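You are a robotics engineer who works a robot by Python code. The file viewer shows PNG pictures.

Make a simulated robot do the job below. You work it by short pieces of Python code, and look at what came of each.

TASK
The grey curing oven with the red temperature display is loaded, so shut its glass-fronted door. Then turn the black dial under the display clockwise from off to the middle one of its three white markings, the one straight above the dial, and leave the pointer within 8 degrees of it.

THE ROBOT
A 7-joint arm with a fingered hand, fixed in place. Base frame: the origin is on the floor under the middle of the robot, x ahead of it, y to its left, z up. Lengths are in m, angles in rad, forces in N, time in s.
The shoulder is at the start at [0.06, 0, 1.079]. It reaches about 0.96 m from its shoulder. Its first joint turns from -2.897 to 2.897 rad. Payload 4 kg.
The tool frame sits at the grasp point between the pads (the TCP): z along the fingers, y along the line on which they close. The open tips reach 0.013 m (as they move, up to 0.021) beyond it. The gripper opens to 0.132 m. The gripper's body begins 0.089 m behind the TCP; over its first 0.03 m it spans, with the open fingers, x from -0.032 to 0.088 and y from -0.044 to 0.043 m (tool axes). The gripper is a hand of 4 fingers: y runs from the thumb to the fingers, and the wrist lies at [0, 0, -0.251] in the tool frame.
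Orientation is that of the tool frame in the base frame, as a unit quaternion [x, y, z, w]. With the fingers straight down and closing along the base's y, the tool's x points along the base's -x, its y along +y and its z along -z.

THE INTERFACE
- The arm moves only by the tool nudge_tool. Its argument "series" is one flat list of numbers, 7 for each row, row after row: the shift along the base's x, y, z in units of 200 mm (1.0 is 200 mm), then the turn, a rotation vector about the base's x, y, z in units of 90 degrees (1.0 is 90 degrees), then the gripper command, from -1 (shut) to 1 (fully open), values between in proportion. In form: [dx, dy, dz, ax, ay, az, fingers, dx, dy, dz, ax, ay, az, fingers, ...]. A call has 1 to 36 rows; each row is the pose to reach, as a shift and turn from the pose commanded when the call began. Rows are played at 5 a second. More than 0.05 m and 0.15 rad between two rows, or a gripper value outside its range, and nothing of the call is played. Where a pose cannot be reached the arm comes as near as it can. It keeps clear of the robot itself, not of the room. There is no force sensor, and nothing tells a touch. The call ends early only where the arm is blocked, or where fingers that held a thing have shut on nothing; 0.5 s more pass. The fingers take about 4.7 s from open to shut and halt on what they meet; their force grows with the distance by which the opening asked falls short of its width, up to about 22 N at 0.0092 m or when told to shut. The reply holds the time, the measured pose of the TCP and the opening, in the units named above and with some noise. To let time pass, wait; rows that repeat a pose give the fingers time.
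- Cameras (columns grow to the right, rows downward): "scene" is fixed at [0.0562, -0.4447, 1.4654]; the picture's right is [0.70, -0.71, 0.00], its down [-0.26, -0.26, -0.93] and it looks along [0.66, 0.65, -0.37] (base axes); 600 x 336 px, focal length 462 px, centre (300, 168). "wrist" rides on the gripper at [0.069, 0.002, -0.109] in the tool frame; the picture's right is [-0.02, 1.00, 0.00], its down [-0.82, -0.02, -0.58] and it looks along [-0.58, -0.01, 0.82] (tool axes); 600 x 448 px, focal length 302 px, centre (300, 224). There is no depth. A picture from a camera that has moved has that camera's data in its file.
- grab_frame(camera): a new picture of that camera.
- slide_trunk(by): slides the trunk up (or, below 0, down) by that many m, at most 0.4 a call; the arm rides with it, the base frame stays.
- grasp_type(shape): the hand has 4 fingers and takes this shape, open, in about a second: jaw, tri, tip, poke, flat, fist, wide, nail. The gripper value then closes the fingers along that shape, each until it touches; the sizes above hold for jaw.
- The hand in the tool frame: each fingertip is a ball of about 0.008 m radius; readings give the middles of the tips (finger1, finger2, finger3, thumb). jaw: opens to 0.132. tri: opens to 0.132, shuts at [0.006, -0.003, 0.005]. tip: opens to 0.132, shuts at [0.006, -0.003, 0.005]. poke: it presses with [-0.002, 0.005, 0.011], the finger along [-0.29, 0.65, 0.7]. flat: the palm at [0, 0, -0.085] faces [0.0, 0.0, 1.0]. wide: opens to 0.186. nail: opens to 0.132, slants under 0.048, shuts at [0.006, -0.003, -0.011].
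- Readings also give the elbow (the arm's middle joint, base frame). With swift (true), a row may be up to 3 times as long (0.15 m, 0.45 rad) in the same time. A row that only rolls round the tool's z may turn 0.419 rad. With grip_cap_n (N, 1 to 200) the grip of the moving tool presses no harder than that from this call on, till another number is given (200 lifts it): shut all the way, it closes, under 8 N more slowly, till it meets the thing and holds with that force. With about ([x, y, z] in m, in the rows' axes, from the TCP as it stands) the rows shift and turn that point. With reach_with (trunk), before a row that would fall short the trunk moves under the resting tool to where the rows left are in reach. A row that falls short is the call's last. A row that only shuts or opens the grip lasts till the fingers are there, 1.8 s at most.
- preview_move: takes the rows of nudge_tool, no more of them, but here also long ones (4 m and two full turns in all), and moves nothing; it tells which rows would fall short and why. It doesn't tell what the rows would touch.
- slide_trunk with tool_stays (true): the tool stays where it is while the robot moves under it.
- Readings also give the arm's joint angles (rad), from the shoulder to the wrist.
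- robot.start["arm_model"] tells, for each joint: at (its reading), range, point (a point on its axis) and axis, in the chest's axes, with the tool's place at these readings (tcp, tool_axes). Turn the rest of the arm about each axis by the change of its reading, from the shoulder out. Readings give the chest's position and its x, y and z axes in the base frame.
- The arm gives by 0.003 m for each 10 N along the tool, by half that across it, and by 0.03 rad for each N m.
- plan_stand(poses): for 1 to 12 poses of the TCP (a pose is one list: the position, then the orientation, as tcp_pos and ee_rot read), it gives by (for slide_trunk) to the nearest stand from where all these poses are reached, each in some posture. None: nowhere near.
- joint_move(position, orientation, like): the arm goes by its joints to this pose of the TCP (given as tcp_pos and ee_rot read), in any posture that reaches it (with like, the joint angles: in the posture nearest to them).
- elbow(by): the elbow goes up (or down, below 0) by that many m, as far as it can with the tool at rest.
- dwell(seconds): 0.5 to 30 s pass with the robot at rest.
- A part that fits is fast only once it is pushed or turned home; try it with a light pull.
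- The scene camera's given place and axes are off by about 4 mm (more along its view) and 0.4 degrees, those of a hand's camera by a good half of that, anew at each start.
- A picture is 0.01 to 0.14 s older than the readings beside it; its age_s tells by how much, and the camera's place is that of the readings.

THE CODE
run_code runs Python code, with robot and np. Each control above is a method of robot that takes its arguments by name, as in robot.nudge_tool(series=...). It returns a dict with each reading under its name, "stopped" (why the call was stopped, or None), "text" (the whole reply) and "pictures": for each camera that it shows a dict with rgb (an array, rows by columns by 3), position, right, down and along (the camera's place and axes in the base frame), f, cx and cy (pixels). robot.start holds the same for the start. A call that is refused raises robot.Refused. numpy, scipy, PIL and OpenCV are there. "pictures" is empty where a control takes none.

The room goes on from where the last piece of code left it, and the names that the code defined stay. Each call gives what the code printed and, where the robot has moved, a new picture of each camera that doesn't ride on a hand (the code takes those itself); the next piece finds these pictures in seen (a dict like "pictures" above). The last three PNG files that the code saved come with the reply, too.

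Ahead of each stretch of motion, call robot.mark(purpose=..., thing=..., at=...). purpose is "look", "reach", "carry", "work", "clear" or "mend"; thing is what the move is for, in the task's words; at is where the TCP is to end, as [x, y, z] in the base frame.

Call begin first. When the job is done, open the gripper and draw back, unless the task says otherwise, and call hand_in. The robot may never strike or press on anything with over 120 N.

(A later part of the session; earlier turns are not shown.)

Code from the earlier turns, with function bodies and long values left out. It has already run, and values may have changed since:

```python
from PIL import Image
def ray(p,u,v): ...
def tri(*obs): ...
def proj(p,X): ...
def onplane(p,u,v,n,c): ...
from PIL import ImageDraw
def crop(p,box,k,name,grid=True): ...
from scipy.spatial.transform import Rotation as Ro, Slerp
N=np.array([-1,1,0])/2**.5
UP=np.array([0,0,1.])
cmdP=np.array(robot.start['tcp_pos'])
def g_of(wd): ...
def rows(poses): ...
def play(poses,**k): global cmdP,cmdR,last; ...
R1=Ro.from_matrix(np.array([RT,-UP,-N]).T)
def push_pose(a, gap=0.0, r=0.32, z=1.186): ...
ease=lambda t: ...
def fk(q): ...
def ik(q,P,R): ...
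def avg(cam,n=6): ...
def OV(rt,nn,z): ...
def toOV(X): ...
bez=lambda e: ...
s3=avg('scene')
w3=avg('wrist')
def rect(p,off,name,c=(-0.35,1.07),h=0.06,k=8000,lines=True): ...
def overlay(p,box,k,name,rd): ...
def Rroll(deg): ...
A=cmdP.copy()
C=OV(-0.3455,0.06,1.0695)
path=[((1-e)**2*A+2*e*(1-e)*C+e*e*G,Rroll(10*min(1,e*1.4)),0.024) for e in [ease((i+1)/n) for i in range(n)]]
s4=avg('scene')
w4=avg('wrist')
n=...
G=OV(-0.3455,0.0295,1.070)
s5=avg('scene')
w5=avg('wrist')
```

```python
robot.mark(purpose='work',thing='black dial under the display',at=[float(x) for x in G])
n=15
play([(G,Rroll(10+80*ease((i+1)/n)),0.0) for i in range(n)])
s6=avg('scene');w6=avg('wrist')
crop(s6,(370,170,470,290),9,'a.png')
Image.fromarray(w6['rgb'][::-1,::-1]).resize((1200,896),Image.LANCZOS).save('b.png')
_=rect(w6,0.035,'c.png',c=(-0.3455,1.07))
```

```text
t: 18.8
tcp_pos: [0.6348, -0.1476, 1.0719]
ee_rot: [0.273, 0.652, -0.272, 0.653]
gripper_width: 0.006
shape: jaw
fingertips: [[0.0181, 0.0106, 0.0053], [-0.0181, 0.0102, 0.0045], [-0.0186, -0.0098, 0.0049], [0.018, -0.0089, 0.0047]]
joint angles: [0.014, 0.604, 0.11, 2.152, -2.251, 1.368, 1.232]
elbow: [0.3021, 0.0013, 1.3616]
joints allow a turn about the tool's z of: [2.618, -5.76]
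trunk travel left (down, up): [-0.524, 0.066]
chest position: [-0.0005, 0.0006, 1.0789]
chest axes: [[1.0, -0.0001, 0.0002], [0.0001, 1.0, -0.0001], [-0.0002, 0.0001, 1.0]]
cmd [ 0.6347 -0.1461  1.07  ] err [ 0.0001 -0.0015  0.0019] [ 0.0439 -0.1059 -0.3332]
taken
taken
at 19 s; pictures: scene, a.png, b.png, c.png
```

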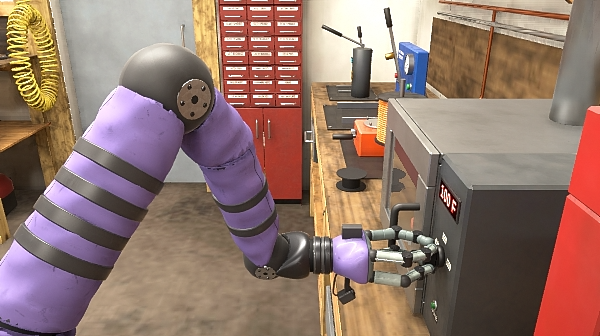

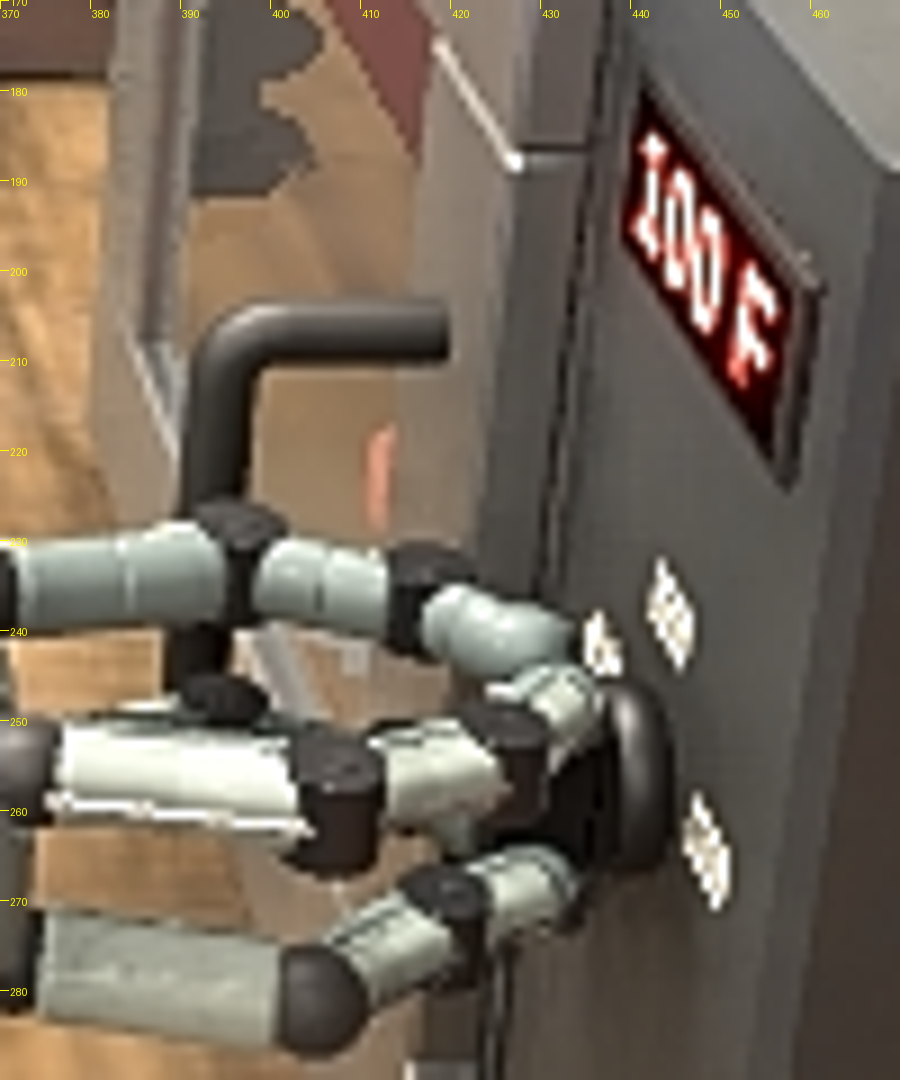

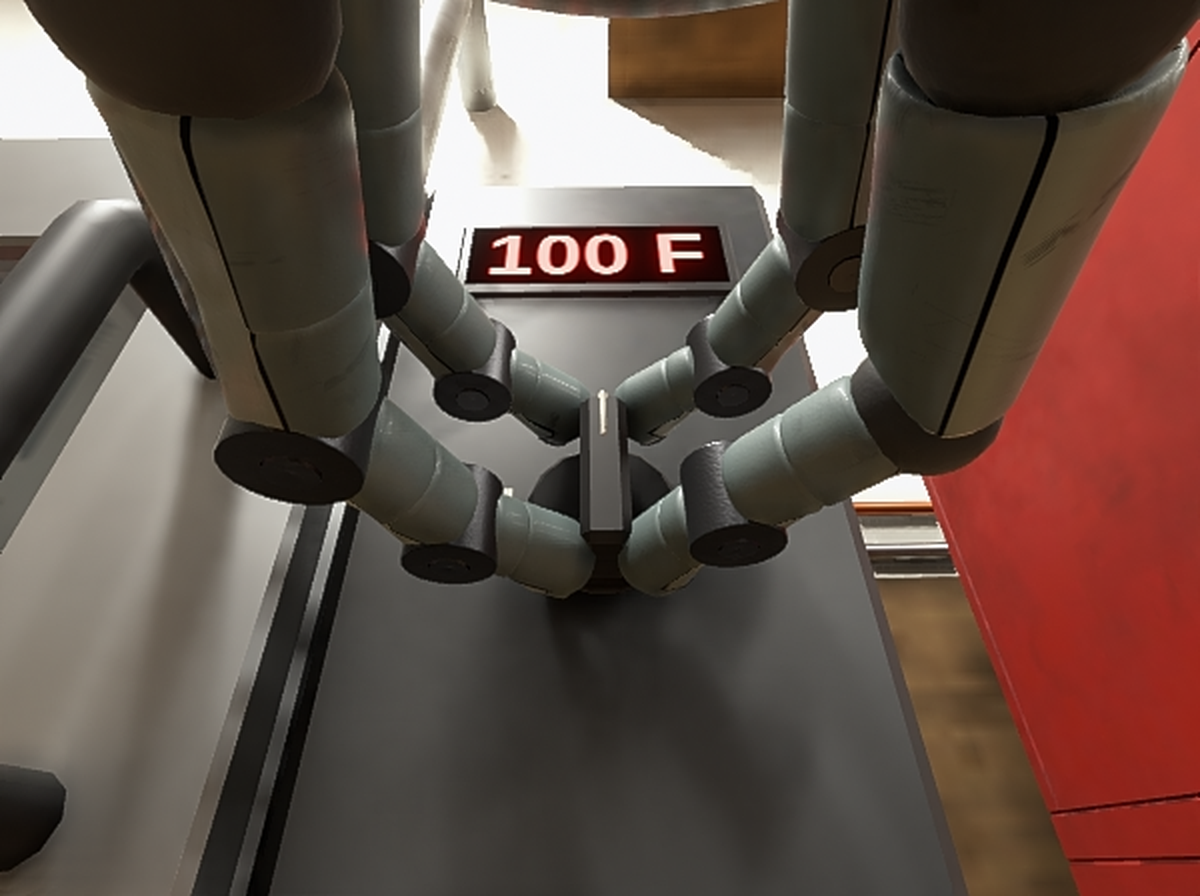

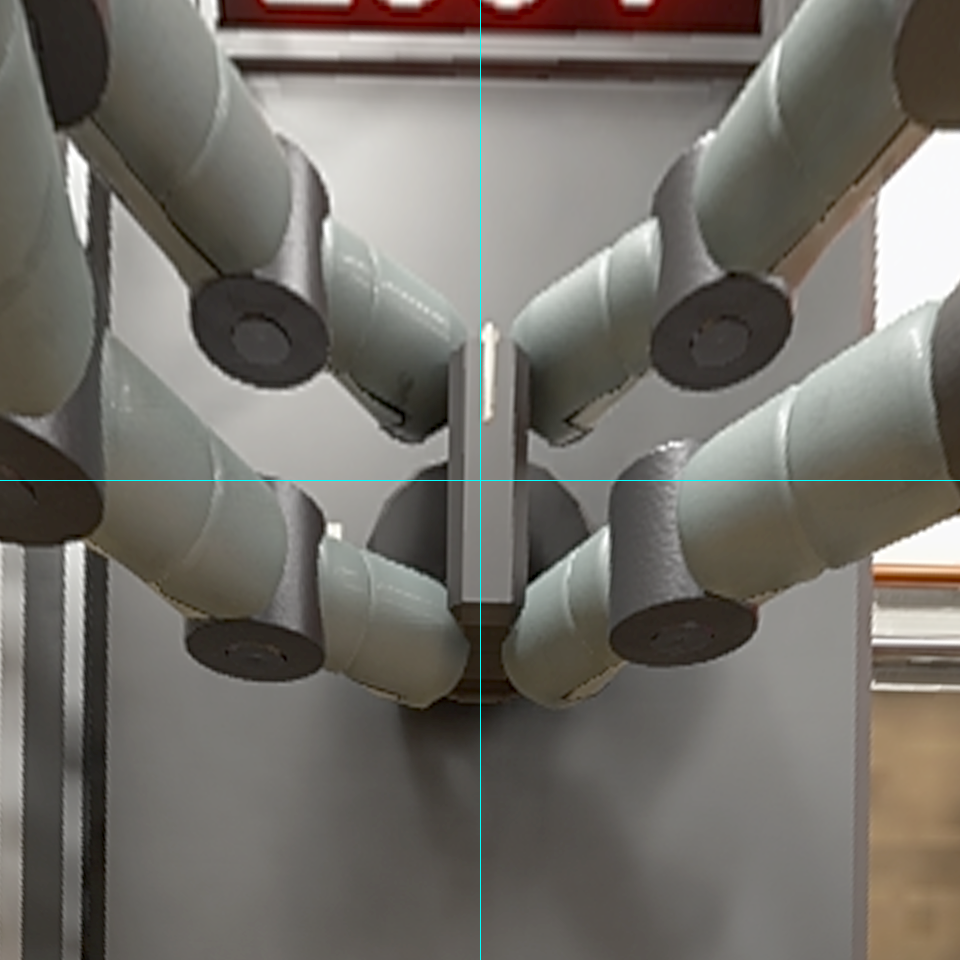

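```python
E=G+N*0.12+UP*0.02
robot.mark(purpose='clear',thing='black dial under the display',at=[float(x) for x in E])
n=10
path=[(G,Rroll(90),0.03)]+[(G+N*0.12*e+UP*0.02*e*e,Rroll(90),0.03+0.055*(i+1)/n) for i in range(n) for e in [ease((i+1)/n)]]
play(path)
s7=avg('scene');w7=avg('wrist')
crop(s7,(330,80,490,336),5,'a.png')
Image.fromarray(w7['rgb'][::-1,::-1]).resize((1200,896),Image.LANCZOS).save('b.png')
_=rect(w7,0.035,'c.png',c=(-0.3455,1.07))
```

```text
t: 22.4
tcp_pos: [0.5495, -0.0604, 1.0901]
ee_rot: [0.271, 0.653, -0.272, 0.652]
gripper_width: 0.0816
shape: jaw
fingertips: [[0.0185, 0.0502, 0.0049], [-0.0173, 0.0505, 0.0047], [-0.0176, -0.0504, 0.0063], [0.0187, -0.0498, 0.0049]]
joint angles: [-0.157, 0.469, 0.227, 2.374, -2.002, 1.534, 1.246]
elbow: [0.2565, 0.0371, 1.3912]
joints allow a turn about the tool's z of: [1.745, -4.363]
trunk travel left (down, up): [-0.524, 0.066]
chest position: [-0.0003, 0.0006, 1.0789]
chest axes: [[1.0, -0.0001, -0.0001], [0.0001, 1.0, -0.0001], [0.0001, 0.0001, 1.0]]
cmd [ 0.5498 -0.0612  1.09  ] err [-0.0003  0.0008  0.0001] [-0.0439  0.1059 -0.1836]
taken
taken
at 22 s; pictures: scene, a.png, b.png, c.png
```

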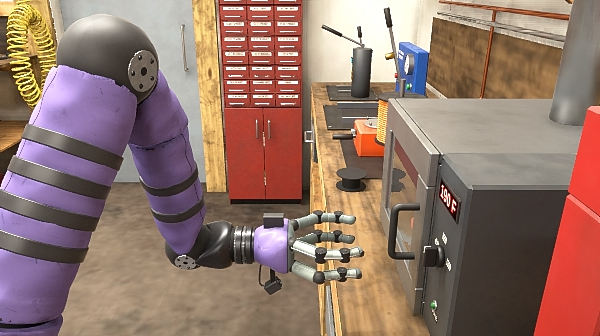

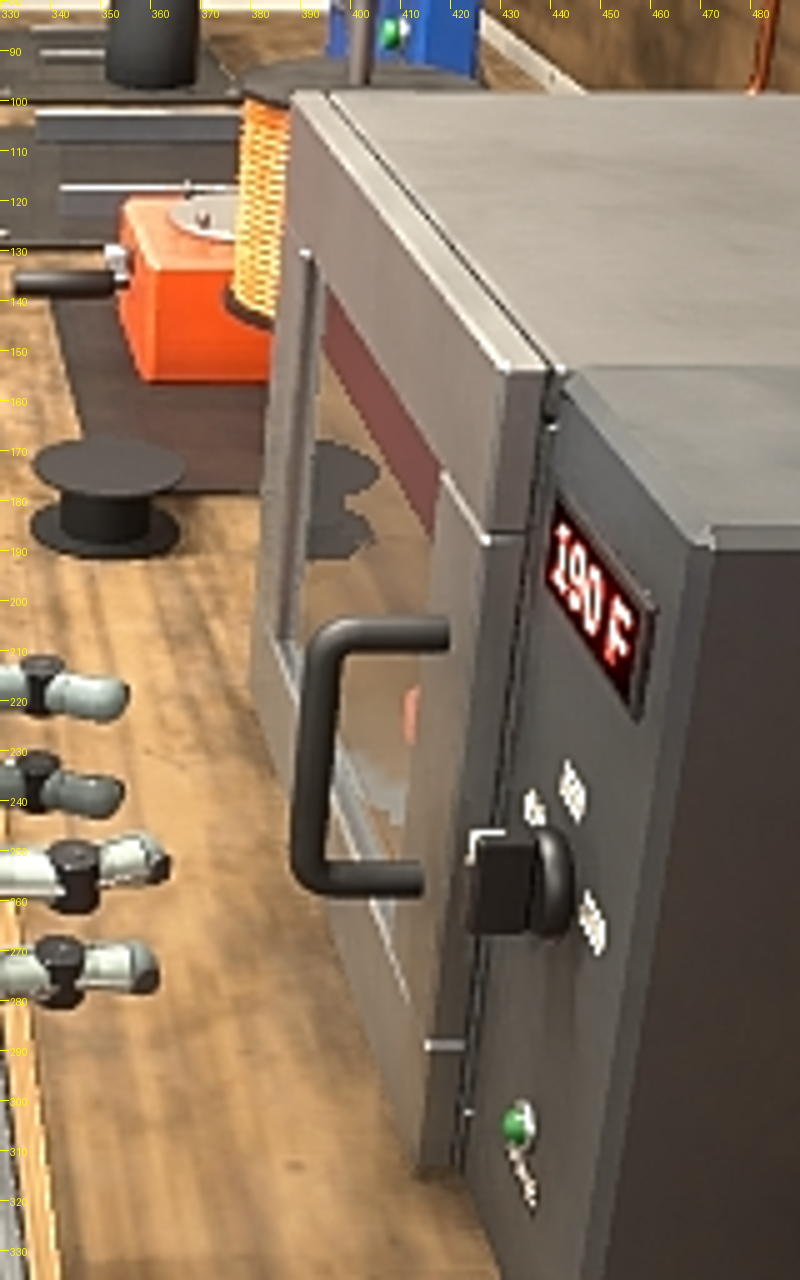

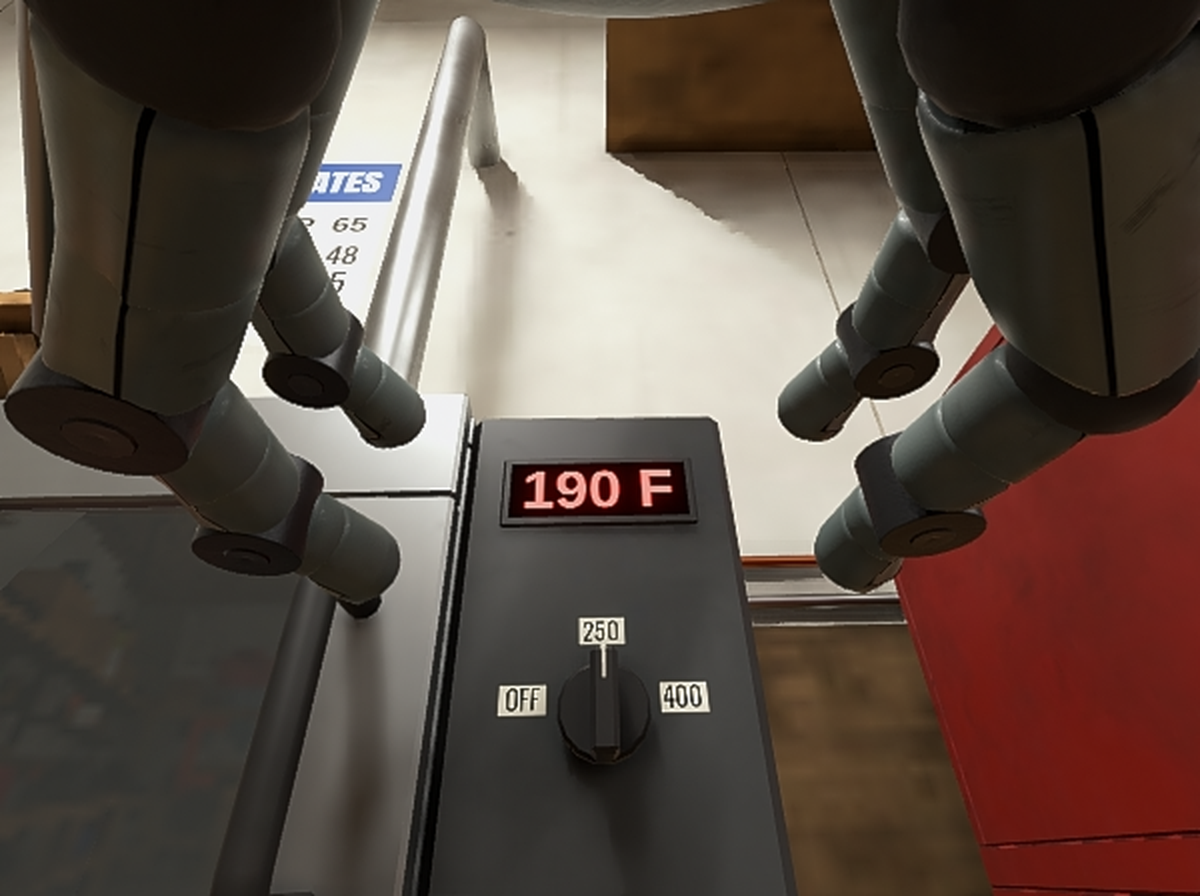

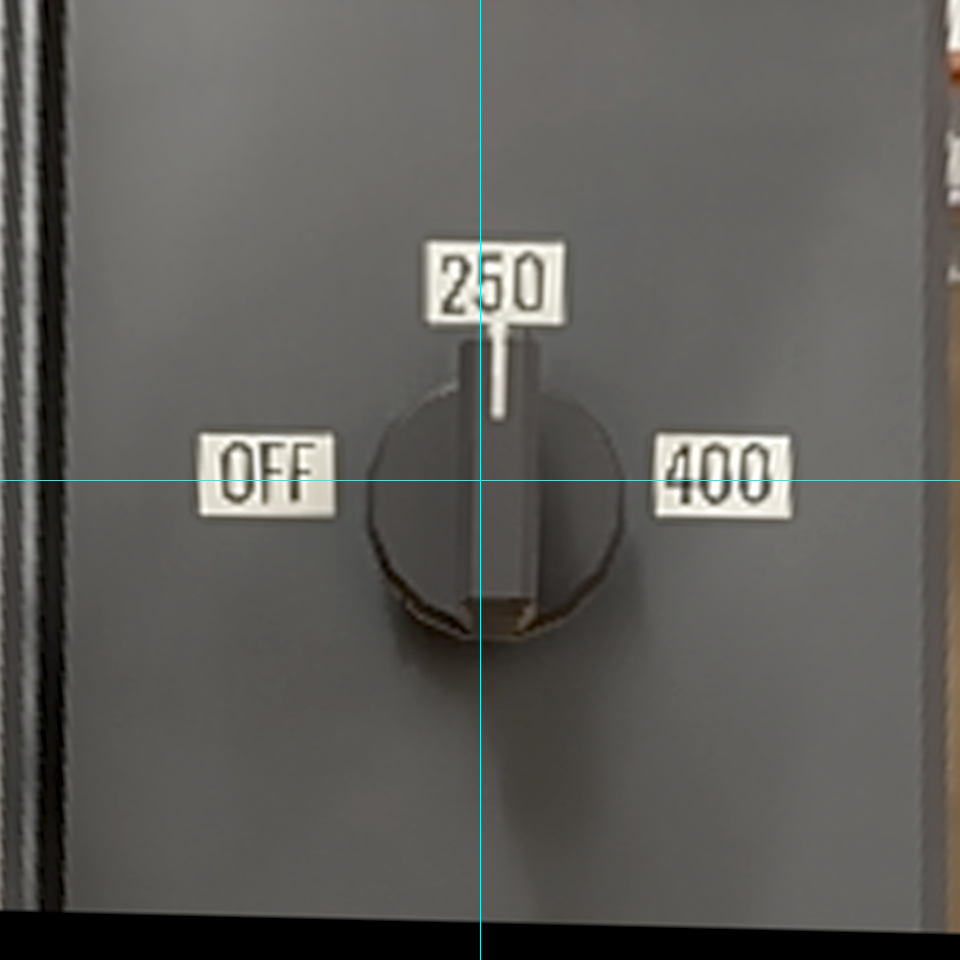

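Request:
hand_in()

```text
Handed in.
```

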